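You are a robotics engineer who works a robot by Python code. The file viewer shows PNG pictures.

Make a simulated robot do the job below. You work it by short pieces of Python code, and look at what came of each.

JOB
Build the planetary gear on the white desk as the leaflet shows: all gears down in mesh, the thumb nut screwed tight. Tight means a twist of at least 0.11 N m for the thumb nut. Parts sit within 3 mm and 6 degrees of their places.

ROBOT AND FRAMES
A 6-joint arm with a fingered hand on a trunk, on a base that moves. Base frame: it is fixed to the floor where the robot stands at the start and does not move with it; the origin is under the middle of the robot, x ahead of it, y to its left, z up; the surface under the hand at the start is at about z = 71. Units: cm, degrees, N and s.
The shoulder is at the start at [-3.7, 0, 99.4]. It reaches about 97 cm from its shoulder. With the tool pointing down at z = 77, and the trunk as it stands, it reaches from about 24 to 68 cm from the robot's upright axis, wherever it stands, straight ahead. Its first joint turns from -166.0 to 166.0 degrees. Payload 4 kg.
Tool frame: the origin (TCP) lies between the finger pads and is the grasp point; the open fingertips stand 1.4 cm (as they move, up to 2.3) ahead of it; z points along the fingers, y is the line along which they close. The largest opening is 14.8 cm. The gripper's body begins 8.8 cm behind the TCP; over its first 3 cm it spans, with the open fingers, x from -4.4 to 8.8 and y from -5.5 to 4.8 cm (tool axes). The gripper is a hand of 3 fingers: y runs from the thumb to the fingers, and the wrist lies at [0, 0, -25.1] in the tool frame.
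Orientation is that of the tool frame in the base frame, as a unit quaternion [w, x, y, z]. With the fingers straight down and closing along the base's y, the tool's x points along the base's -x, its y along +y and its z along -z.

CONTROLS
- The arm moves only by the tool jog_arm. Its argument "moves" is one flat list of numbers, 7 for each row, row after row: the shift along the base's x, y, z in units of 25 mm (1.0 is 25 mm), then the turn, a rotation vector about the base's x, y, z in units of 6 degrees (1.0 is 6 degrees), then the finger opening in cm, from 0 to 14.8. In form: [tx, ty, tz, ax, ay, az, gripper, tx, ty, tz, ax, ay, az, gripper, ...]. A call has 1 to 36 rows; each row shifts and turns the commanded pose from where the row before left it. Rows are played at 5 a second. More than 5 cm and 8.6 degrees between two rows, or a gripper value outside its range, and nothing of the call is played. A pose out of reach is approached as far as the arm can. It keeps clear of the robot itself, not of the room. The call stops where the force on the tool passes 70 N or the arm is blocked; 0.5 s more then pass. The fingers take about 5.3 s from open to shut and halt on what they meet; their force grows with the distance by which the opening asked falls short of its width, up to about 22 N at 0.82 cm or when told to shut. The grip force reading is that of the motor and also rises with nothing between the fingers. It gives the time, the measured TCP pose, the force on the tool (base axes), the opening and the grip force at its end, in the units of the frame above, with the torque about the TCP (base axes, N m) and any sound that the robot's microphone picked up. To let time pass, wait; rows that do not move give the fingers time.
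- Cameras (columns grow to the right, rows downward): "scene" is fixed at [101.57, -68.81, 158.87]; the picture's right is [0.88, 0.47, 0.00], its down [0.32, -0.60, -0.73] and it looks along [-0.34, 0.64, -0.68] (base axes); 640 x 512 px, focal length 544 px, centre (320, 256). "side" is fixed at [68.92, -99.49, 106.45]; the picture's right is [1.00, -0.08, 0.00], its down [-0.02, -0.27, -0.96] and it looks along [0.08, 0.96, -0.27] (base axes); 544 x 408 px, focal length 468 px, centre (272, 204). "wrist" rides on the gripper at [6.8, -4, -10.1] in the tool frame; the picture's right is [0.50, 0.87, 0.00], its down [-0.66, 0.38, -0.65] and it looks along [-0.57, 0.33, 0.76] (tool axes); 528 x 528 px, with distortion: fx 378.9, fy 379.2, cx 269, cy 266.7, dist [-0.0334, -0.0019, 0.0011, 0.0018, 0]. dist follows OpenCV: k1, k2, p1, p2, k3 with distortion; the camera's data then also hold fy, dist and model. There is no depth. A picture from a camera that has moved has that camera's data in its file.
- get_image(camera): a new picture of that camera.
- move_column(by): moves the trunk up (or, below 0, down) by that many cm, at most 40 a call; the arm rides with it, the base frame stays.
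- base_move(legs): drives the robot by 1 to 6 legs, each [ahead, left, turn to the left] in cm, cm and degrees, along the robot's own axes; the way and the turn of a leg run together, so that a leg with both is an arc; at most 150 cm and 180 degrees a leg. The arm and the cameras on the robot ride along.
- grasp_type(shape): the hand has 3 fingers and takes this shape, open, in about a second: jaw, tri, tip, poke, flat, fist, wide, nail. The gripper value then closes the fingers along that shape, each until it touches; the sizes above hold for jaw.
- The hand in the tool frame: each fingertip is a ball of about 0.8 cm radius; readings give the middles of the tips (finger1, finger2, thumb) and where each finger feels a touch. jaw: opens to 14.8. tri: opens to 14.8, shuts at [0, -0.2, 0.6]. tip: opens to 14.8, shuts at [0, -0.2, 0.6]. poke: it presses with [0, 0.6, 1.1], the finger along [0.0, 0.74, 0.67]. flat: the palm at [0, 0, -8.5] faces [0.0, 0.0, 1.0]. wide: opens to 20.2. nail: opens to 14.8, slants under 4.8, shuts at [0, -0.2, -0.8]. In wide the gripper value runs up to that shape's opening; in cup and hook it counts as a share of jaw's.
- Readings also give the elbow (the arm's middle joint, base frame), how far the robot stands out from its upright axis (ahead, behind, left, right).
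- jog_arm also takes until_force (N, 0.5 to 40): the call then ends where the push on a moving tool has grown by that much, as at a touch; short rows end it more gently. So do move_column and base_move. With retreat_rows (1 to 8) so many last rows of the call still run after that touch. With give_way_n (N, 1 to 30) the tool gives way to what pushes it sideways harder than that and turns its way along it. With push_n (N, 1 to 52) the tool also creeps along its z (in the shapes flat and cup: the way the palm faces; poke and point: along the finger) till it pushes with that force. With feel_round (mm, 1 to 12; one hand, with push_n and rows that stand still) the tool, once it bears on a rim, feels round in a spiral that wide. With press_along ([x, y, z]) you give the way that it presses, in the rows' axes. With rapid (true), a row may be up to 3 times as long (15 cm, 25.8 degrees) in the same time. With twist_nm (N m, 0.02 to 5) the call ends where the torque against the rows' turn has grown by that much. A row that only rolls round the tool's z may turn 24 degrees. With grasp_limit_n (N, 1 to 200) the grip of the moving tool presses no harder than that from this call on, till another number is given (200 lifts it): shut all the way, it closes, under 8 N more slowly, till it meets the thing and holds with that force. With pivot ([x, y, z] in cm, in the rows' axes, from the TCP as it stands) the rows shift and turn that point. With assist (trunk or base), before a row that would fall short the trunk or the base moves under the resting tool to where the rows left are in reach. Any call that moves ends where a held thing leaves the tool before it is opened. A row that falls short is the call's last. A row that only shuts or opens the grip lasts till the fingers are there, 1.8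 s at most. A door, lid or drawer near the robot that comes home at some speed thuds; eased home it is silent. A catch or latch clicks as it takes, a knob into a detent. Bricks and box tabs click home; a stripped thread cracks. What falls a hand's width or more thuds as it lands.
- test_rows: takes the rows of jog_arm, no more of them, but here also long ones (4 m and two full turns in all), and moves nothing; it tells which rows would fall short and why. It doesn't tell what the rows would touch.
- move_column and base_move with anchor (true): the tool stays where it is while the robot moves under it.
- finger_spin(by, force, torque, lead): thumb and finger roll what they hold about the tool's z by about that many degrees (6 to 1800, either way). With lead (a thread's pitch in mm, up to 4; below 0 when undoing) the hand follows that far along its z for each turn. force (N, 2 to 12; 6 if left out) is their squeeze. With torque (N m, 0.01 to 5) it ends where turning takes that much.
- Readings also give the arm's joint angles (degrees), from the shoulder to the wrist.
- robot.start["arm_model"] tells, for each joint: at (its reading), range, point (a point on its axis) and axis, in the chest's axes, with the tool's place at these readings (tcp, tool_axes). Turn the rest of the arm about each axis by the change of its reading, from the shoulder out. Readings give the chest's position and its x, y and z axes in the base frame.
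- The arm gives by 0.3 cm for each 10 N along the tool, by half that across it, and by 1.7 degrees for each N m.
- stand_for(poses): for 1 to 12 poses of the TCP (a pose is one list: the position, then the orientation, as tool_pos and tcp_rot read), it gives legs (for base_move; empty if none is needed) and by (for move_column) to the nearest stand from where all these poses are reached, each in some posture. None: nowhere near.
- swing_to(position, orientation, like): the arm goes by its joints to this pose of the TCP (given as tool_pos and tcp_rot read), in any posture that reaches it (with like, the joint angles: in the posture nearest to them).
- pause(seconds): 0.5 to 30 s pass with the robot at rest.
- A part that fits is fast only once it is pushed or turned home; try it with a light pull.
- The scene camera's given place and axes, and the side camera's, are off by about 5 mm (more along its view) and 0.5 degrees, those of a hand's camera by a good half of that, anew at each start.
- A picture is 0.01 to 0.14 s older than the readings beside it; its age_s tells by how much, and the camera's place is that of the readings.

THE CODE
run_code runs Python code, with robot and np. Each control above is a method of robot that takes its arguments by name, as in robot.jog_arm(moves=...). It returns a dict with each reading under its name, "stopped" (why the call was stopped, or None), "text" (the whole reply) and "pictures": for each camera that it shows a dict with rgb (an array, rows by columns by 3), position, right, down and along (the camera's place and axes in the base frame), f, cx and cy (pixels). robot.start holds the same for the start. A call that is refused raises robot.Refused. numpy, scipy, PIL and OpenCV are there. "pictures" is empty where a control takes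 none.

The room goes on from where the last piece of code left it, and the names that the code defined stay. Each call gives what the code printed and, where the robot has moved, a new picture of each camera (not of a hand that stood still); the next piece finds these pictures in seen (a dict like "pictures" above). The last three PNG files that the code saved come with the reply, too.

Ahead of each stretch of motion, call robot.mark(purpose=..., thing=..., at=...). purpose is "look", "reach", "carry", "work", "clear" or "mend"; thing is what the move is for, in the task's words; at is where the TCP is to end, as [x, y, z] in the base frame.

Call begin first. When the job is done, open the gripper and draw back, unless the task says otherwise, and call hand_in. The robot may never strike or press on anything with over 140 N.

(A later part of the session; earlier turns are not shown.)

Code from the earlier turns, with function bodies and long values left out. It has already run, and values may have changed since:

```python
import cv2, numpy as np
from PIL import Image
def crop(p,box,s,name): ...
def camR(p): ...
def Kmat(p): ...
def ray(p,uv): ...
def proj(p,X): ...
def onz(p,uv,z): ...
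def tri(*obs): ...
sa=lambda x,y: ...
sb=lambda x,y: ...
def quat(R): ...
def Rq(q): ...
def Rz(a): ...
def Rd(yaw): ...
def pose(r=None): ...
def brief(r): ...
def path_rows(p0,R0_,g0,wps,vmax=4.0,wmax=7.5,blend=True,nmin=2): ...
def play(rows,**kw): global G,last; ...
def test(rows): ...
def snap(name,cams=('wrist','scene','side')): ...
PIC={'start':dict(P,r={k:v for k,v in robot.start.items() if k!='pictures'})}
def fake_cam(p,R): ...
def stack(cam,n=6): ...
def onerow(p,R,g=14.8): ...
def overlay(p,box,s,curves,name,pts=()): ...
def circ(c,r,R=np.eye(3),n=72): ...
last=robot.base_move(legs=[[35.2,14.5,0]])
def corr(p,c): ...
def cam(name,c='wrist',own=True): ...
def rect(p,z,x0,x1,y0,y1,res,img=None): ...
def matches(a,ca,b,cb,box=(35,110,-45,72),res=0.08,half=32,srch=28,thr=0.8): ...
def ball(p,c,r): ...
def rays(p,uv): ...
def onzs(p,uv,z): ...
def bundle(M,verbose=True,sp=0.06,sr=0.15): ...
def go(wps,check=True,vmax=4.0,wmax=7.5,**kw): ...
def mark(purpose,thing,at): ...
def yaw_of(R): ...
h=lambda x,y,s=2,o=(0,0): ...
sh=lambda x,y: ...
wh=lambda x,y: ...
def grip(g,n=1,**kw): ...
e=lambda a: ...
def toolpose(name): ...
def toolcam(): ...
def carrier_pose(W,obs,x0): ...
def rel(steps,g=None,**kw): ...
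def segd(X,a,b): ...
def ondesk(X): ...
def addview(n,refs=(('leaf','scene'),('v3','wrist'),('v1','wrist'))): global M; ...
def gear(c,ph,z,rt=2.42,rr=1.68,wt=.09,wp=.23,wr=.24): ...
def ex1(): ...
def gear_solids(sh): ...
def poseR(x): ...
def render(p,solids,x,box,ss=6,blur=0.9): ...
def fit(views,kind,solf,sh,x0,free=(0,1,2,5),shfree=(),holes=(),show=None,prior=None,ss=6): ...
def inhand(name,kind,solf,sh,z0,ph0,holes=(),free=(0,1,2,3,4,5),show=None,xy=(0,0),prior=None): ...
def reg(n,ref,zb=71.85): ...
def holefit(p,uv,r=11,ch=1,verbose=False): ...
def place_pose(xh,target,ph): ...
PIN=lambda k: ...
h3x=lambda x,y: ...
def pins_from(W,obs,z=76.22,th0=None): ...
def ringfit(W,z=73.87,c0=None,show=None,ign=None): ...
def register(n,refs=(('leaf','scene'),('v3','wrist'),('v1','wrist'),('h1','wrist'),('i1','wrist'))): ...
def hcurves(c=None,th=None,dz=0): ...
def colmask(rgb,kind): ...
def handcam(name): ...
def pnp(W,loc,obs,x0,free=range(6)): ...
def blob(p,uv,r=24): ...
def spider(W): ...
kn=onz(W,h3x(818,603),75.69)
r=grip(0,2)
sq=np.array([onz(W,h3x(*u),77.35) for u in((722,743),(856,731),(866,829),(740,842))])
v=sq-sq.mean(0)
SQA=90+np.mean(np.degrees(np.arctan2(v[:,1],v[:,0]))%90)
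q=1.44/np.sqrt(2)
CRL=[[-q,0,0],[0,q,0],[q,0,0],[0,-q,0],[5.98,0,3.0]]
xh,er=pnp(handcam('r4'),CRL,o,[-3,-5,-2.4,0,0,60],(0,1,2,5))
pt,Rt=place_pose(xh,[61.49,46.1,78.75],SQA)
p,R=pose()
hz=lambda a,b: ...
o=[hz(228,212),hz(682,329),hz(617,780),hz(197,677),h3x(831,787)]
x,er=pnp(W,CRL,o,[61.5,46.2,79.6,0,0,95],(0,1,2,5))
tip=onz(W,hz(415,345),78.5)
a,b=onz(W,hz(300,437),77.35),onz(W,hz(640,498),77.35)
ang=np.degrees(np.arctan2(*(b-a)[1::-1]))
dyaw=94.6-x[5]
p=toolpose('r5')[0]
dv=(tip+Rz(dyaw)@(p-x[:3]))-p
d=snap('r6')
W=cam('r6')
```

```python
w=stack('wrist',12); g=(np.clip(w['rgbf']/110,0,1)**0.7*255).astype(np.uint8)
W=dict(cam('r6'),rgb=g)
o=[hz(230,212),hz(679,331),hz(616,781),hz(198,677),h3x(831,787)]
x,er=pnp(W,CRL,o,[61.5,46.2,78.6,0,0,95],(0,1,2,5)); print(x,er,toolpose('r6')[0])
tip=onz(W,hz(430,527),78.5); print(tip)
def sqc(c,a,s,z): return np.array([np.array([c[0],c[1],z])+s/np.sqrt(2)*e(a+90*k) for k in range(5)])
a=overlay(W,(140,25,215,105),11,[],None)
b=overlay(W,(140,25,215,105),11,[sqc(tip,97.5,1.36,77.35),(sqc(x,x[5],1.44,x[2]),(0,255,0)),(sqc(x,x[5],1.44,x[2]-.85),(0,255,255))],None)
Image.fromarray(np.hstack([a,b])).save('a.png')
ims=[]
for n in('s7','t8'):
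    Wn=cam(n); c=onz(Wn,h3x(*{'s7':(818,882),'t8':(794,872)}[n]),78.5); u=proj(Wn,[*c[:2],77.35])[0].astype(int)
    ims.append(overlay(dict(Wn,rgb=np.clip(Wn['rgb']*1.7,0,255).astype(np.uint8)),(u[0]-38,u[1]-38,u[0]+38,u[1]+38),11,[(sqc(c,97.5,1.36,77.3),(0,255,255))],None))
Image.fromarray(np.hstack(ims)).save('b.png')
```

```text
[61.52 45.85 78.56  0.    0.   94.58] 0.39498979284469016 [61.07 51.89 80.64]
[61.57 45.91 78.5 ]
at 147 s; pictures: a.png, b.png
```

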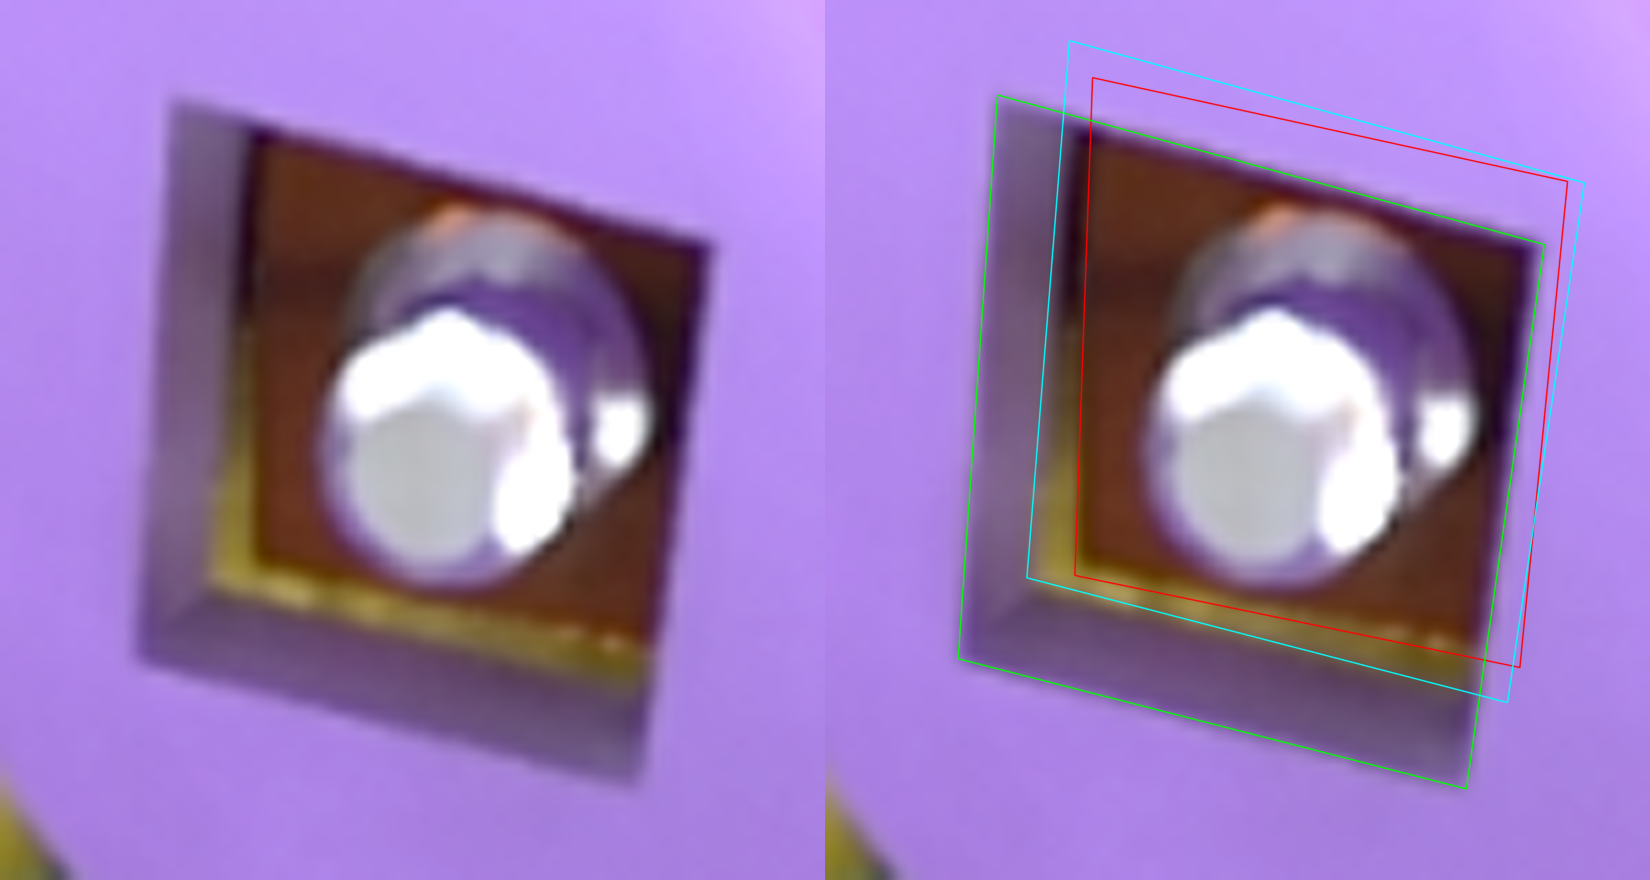

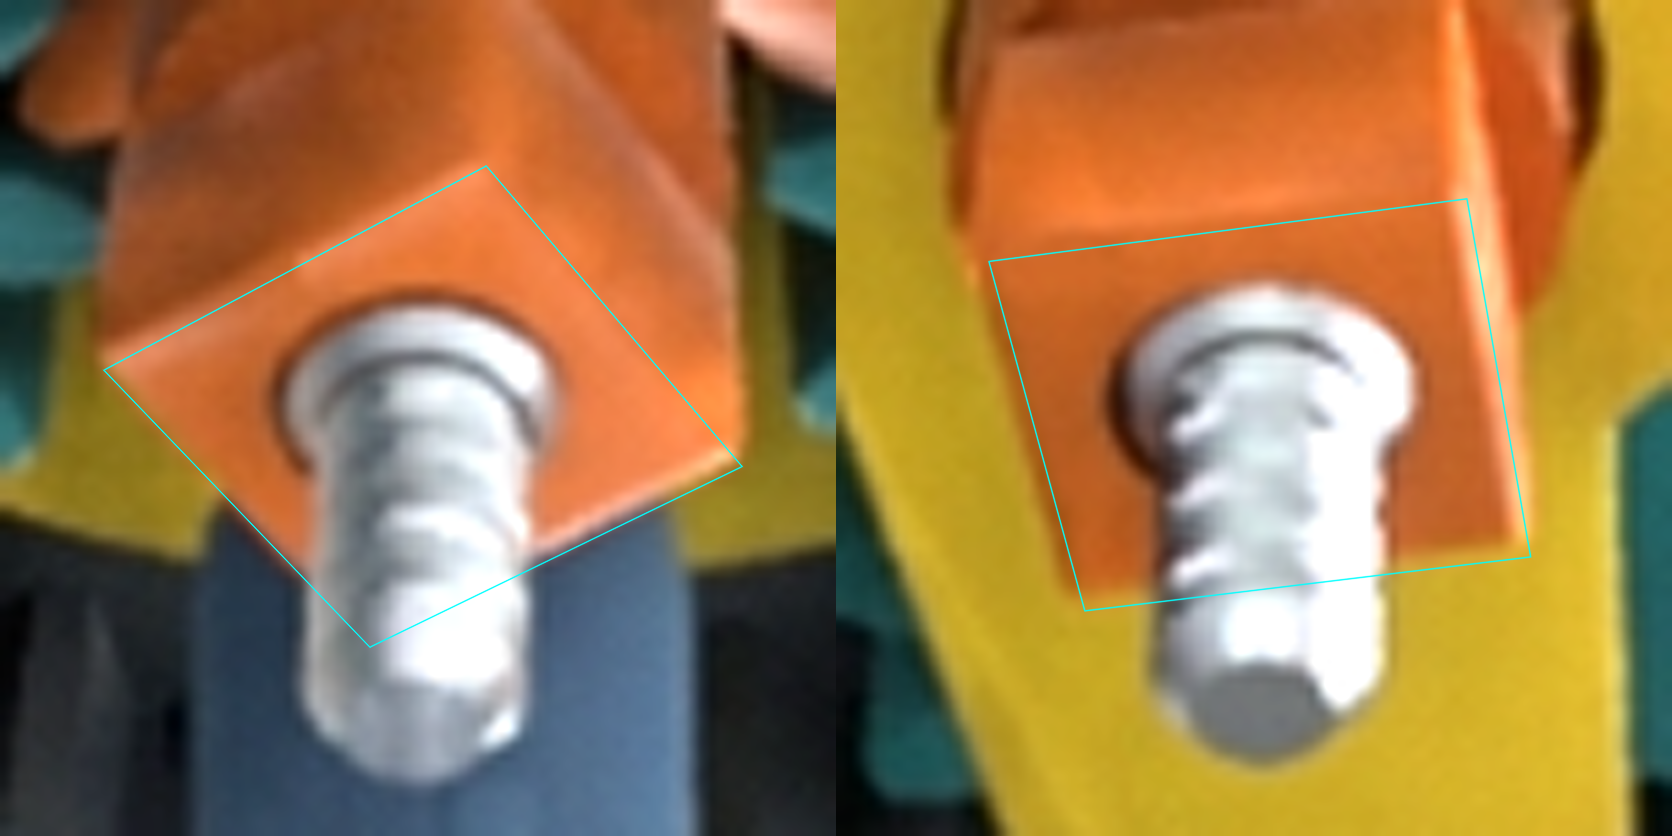

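```python
cn=onz(W,h(253,561,11,(140,25)),77.22); cs_=cn-0.97*e(7.8); hb=onz(W,h(206,583,11,(140,25)),x[2]-0.8)-1.018*e(x[5]-90); print(cs_,tip,hb,x[:3])
tg=0.6*cs_+0.4*tip; hc=(hb+x[:3])/2
dyaw=97.8-x[5]; p=toolpose('r6')[0]
dv=(tg+Rz(dyaw)@(p-hc))-p; print(dv,dyaw)
rel([(dv[0],dv[1],-0.2,dyaw,2),(0,0,-0.1,0,1),(0,0,-0.65,0,3)],until_force=3)
d=snap('r7'); W=cam('r7'); g=(np.clip(W['rgb']/130,0,1)**0.7*255).astype(np.uint8); overlay(dict(W,rgb=g),(130,10,230,120),9,[],'b.png'); crop(d['side'],(170,130,260,200),10,'a.png')
```

```text
[61.57 45.89 77.22] [61.57 45.91 78.5 ] [61.5  45.87 77.76] [61.52 45.85 78.56]
[-0.27 -0.   -0.42] 3.222423351108958
STOPPED stopped in row 6: the force on the tool changed by as much as was asked; the commanded pose now lies on the row's line, as far along as the tool got
pos [60.7  51.9  80.15] yaw 37.6 F [-0.7, 2.1, -0.2] gap 1.04 grip 19.7 t 149.1
at 149 s; pictures: scene, wrist, side, b.png, a.png
```

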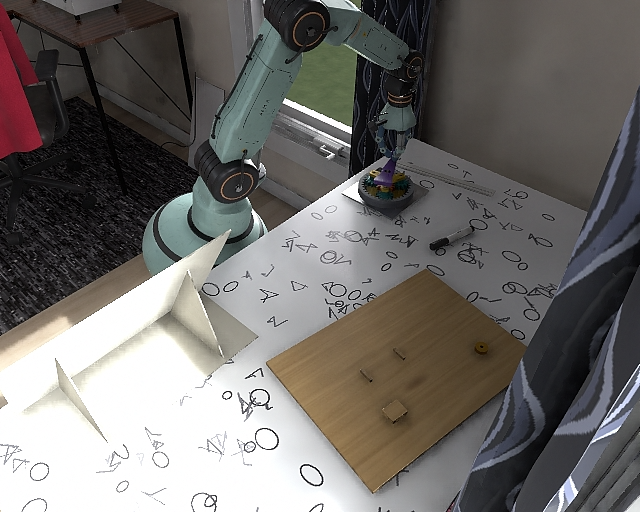

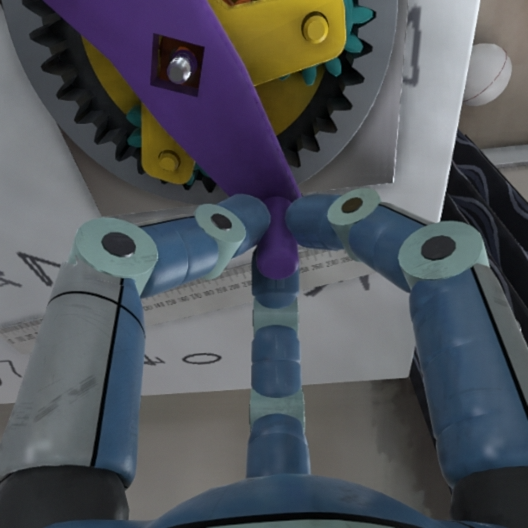

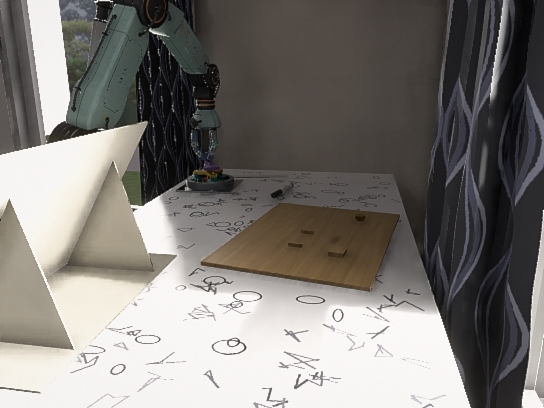

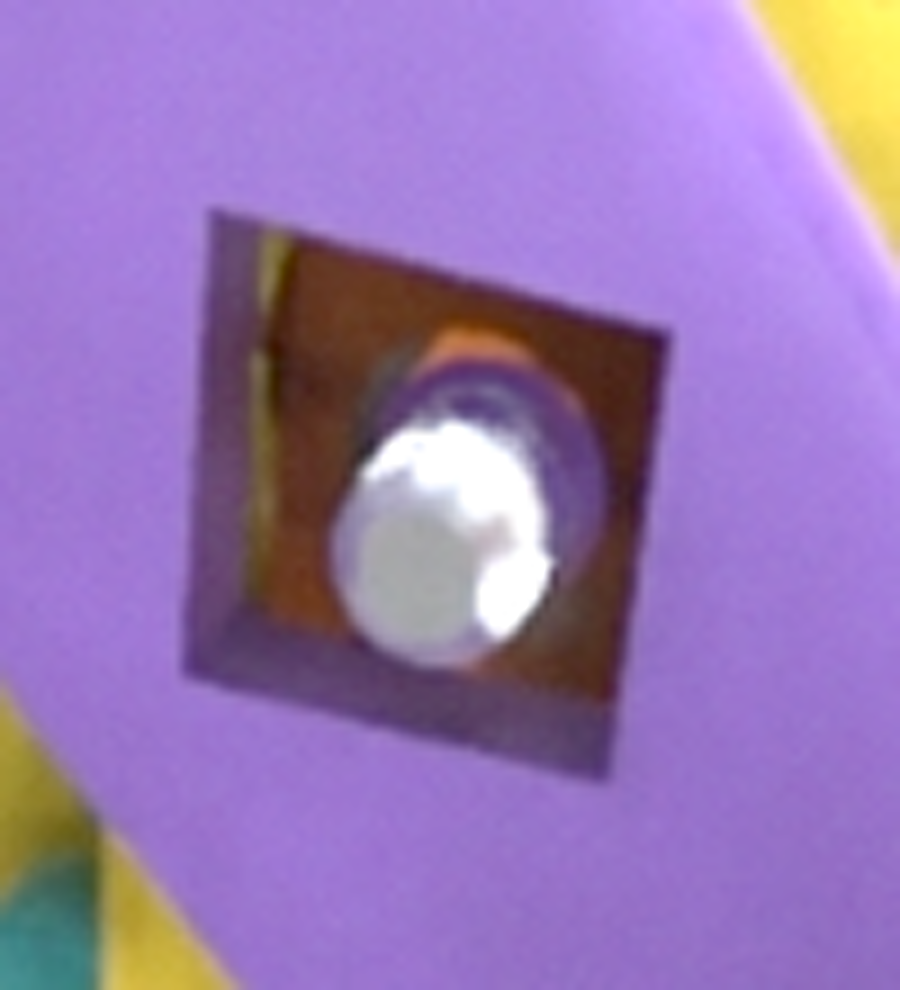

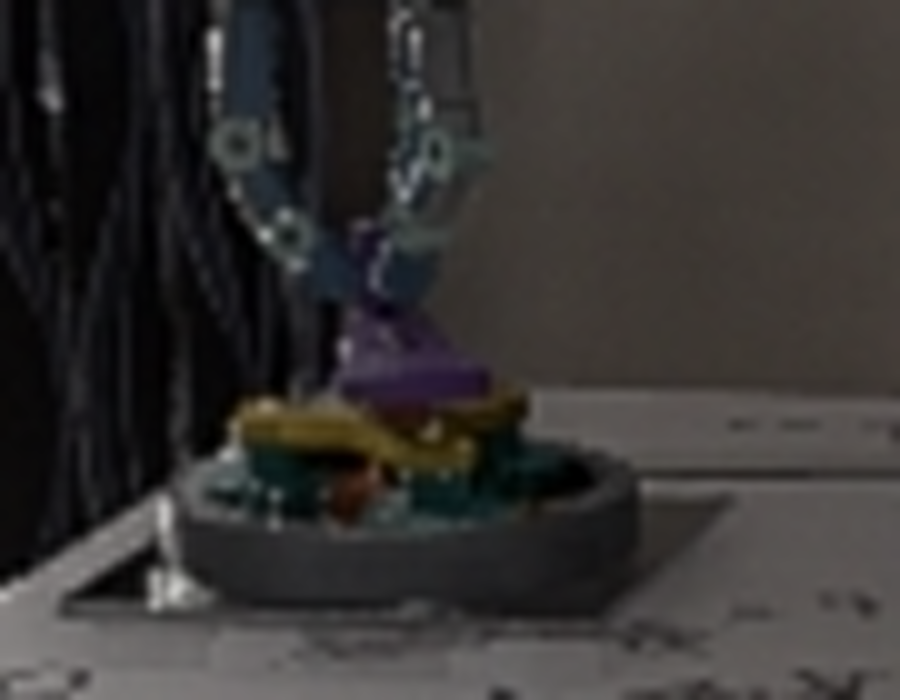

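```python
o=[hz(211,205),hz(674,329),hz(609,782),hz(182,675),h3x(831,790)]
x,er=pnp(W,CRL,o,[61.5,46.2,78.2,0,0,97]); print(x,er,toolpose('r7')[0])
tip=onz(W,hz(412,578),78.5); print(tip)
hb=x[:3]+poseR(x)@[0,0,-0.8]; print(hb,tip-hb, Rz(-52.8)@(tip-hb))
w=stack('wrist',12); g=(np.clip(w['rgbf']/110,0,1)**0.7*255).astype(np.uint8); W=dict(W,rgb=g)
def sqp(x,z): return x[:3]+(np.array(CRL[:4]+CRL[:1])+[0,0,z])@poseR(x).T
a=overlay(W,(140,25,215,105),11,[],None)
b=overlay(W,(140,25,215,105),11,[sqc(tip,97.8,1.37,77.22),(sqp(x,0),(0,255,0)),(sqp(x,-.8),(0,255,255)),circ([*tip[:2],77.3],.4)],None)
Image.fromarray(np.hstack([a,b])).save('a.png'); print(last['text'])
```

```text
[61.36 45.92 78.2  -3.21  0.66 97.49] 0.4581268863424697 [60.6  51.97 80.05]
[61.4  46.06 78.5 ]
[61.35 45.88 77.4 ] [0.05 0.18 1.1 ] [0.18 0.07 1.1 ]
clock: 149.1
tool_pos: [60.7, 51.9, 80.15]
tcp_rot: [0.0, -0.322, 0.947, -0.001]
wrist_force: [-0.7, 2.1, -0.2]
wrist_torque: [-0.01, -0.01, -0.02]
finger_gap: 1.04
grip_force: 19.7
shape: jaw
fingertips: [[1.02, 0.67, 0.51], [-1.06, 0.54, 0.57], [-0.01, -1.24, 0.4]]
touch: [[0.59, 0.32, 0.44], [-0.55, 0.25, 0.7], [-0.04, -0.68, 0.48]]
joint angles: [-58.7, 11.8, 0.0, 107.0, -14.6, 54.8, -61.0]
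elbow: [47.43, 24.47, 122.11]
joints allow a turn about the tool's z of: [230.0, -110.0]
trunk travel left (down, up): [-4.3, 27.4]
robot x, y, heading: [35.13, 14.87, -0.1]
stands out: [30.7, 31.3, 42.8, 26.0]
chest position: [30.51, 14.71, 89.46]
chest axes: [[0.9712, 0.0, -0.2383], [0.0, 1.0, -0.0001], [0.2383, 0.0001, 0.9712]]
stopped in row 6: the force on the tool changed by as much as was asked; the commanded pose now lies on the row's line, as far along as the tool got
at 149 s; pictures: a.png
```

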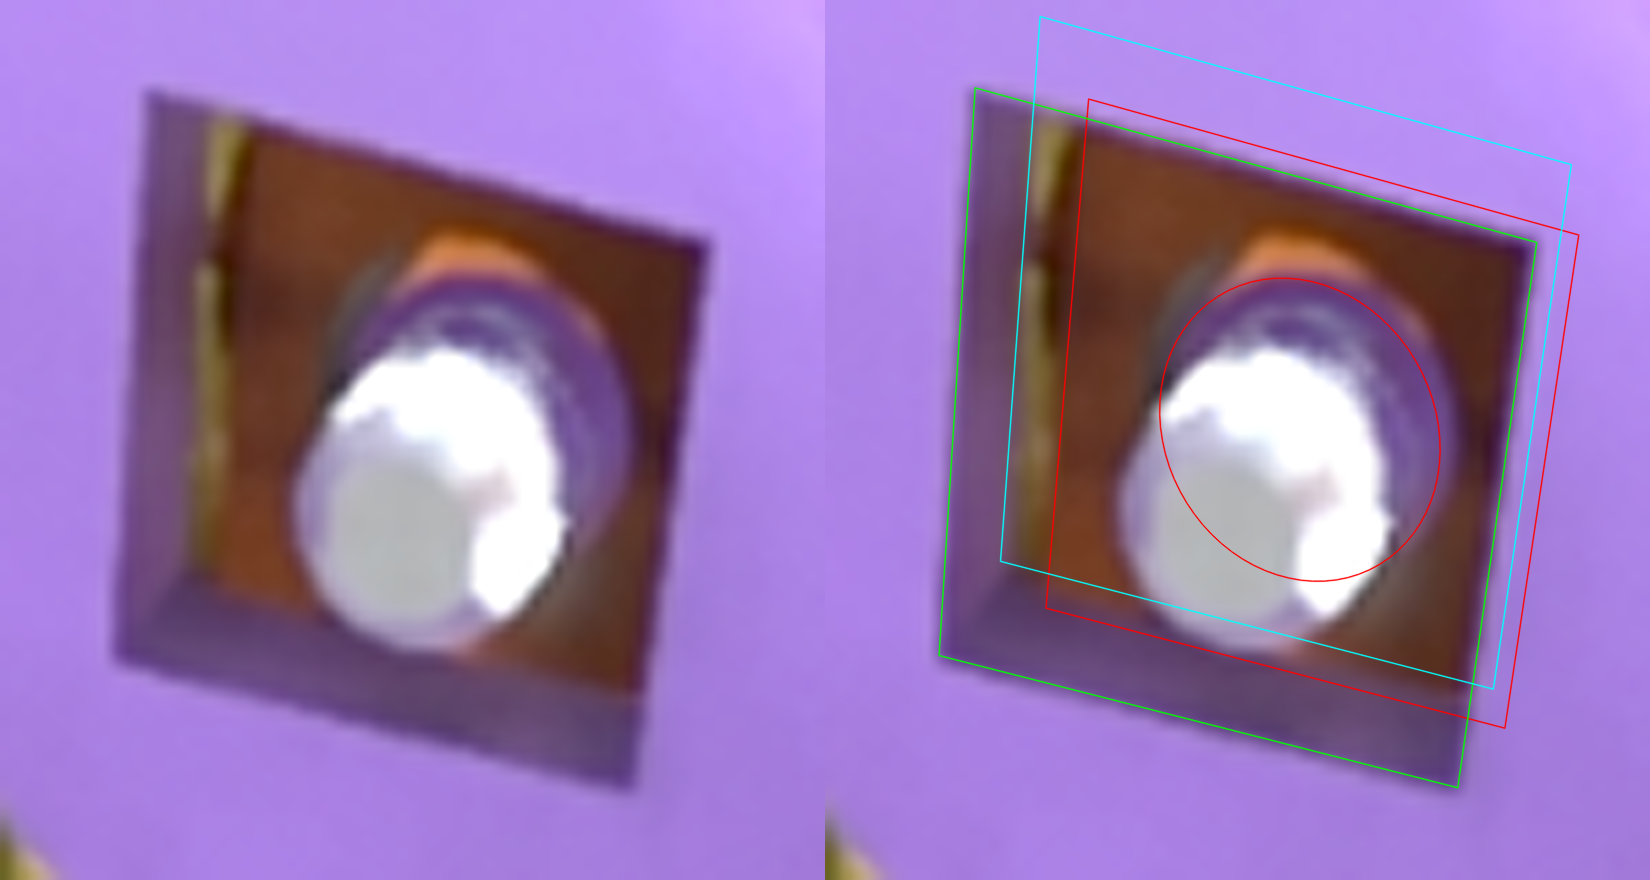

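```python
mark('mend','crank',(60.7,51.95,79.2))
rel([(0.0,0.02,0.40,(2.7,0,0.2),2)])
def crankview(n):
    d=snap(n); w=stack('wrist',10); g=(np.clip(w['rgbf']/110,0,1)**0.7*255).astype(np.uint8)
    W=dict(cam(n),rgb=g); a=overlay(W,(140,25,215,105),11,[],None); b=overlay(W,(240,220,315,300),11,[],None)
    Image.fromarray(np.hstack([a,b])).save('a.png'); return W
W=crankview('r8')
```

```text
pos [60.81 51.89 80.54] yaw 37.6 F [0.5, 0.2, 0.3] gap 1.04 grip 19.8 t 149.8
at 150 s; pictures: scene, wrist, side, a.png
```

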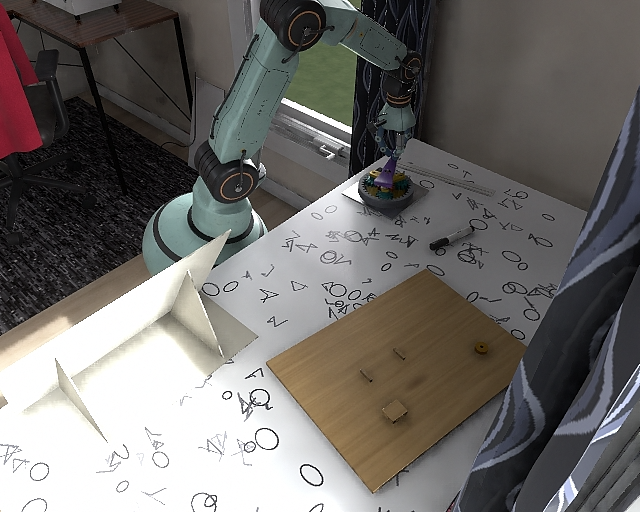

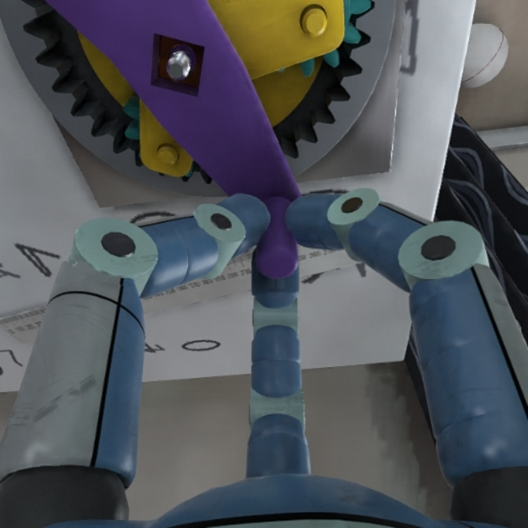

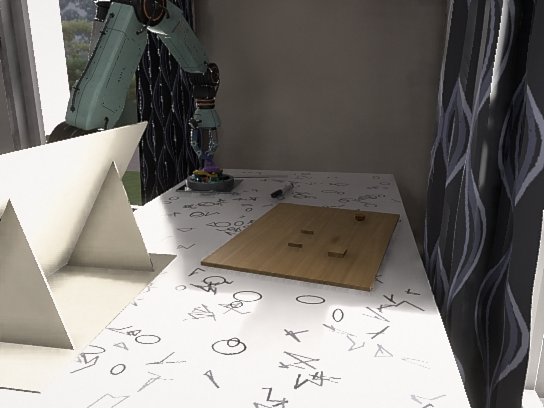

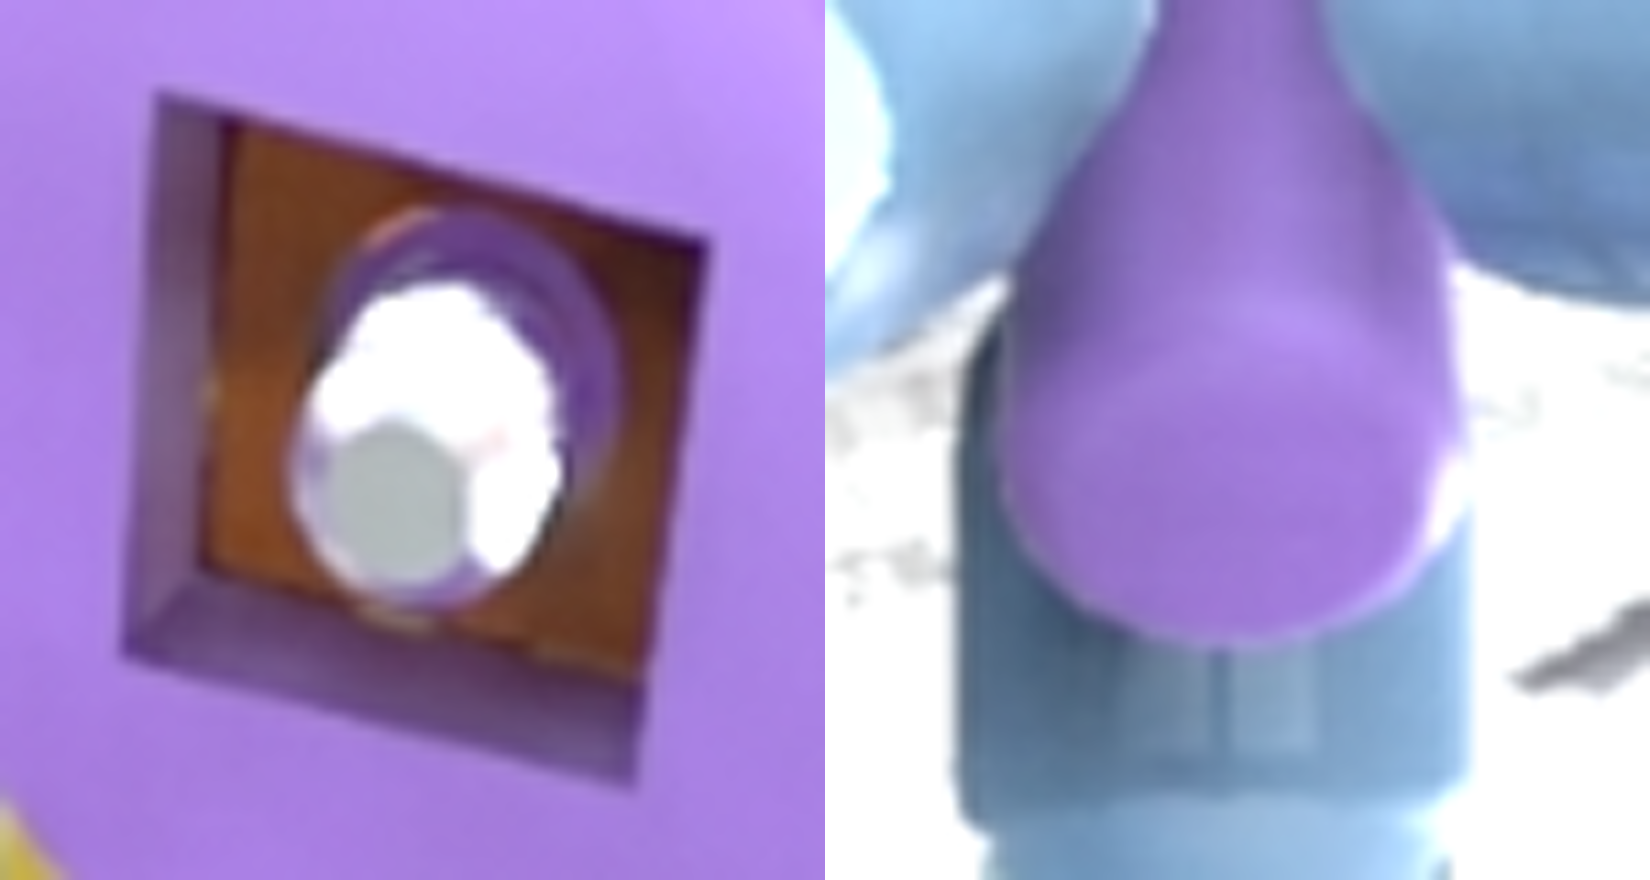

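```python
h11=lambda a,b:h(a,b,11,(140,25))
o=[h11(156,88),h11(715,239),h11(636,793),h11(118,657),h(1234-825,478,11,(240,220))]
x,er=pnp(W,CRL,o,[61.5,46.2,78.2,0,0,97]); print(x,er,toolpose('r8')[0],onz(W,h11(395,505),78.5))
mark('carry','crank',(60.8,51.9,79.6))
rel([(0,0.0,-0.4,0,3)],until_force=3)
W=crankview('r9')
```

```text
[61.45 46.06 78.24  0.81  0.29 97.6 ] 0.4192976802991808 [60.67 52.   80.45] [61.46 46.11 78.5 ]
pos [60.74 51.93 80.18] yaw 37.4 F [-0.7, 0.2, 0.2] gap 1.04 grip 20.3 t 151.4
at 151 s; pictures: scene, wrist, side, a.png
```

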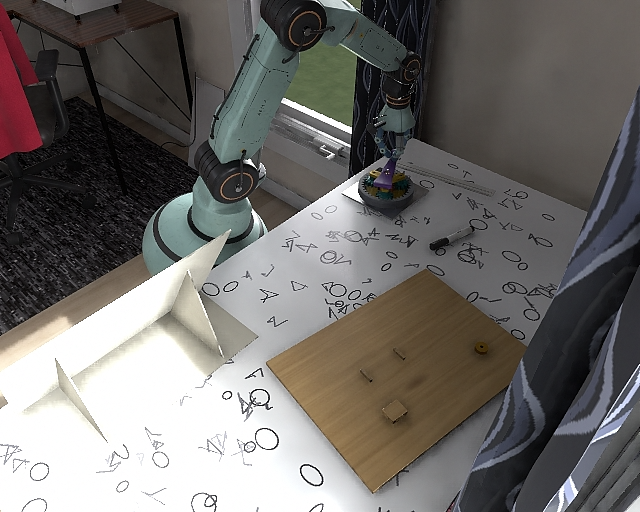

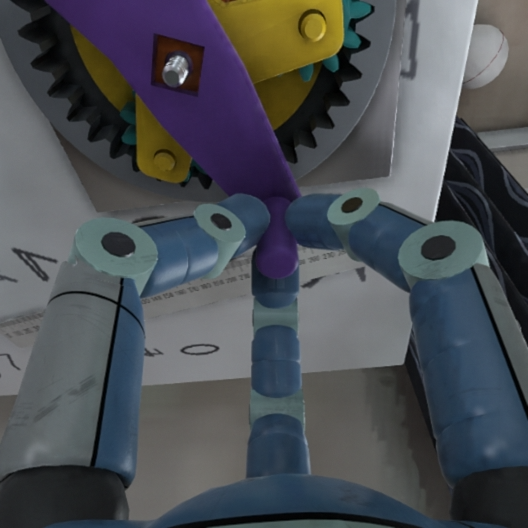

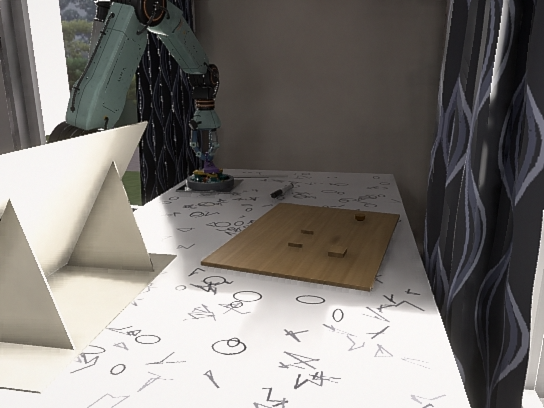

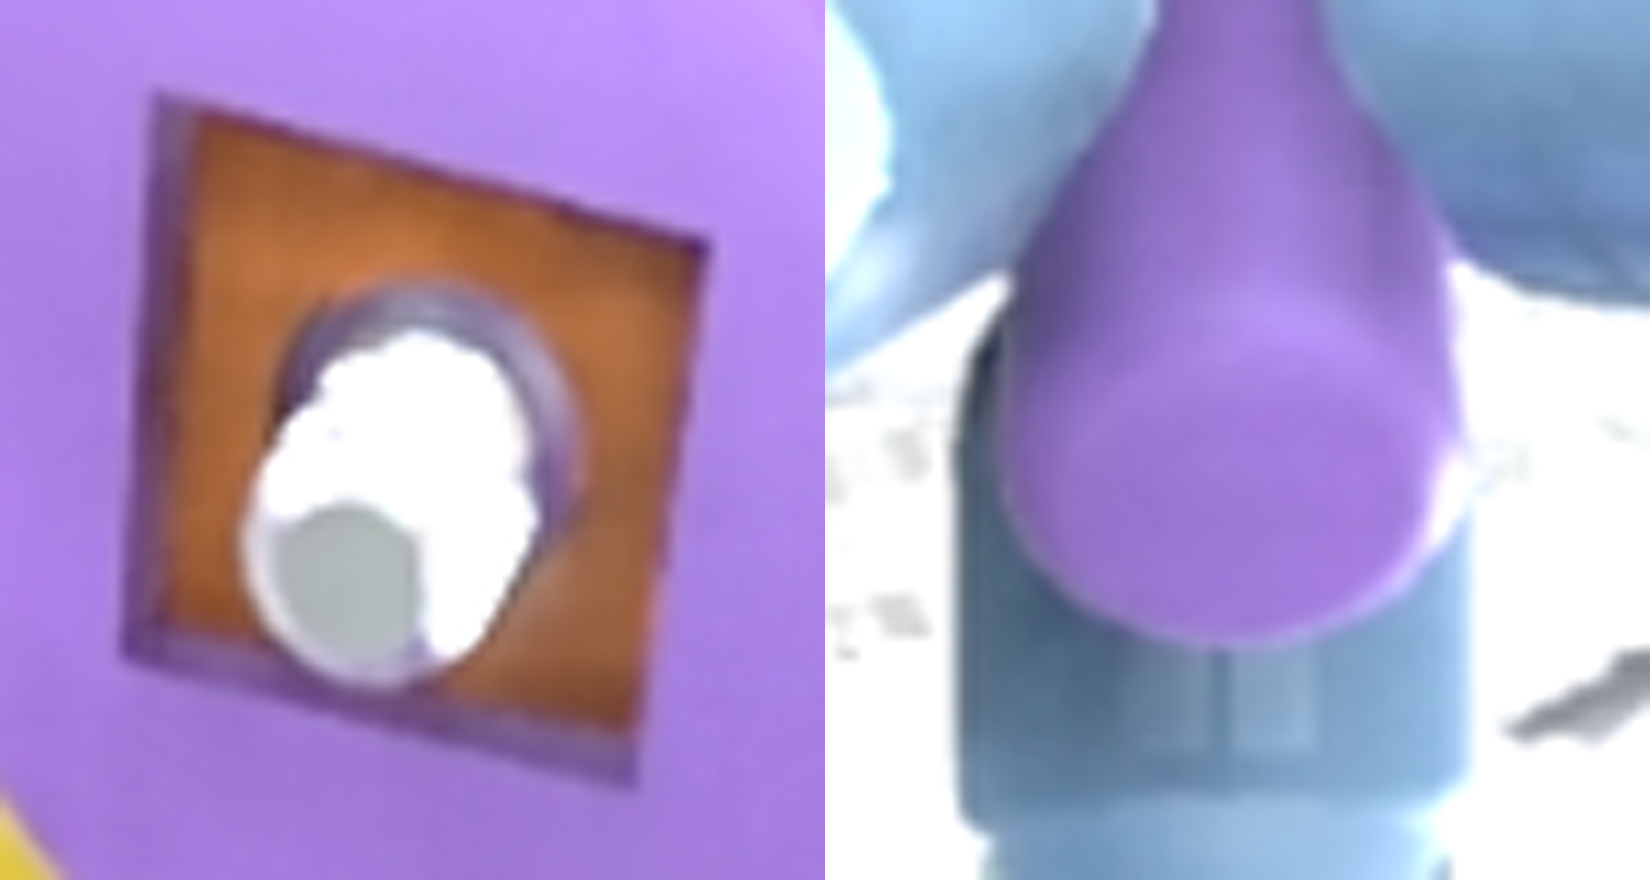

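```python
rel([(0,0.02,-0.55,(-0.4,0,0),3)],until_force=3)
snap('r10')
p,R=pose(); mark('clear','crank',p+[0,0,4])
grip(3.0)
W=crankview('r11')
crop(PIC['r11']['wrist'],(0,0,528,400),3,'b.png'); crop(PIC['r11']['side'],(170,130,260,200),10,'c.png')
```

```text
pos [60.86 51.96 79.55] yaw 37.7 F [0.0, 0.1, -0.2] gap 1.05 grip 19.7 t 152.8
at 154 s; pictures: scene, wrist, side, a.png, b.png, c.png
```

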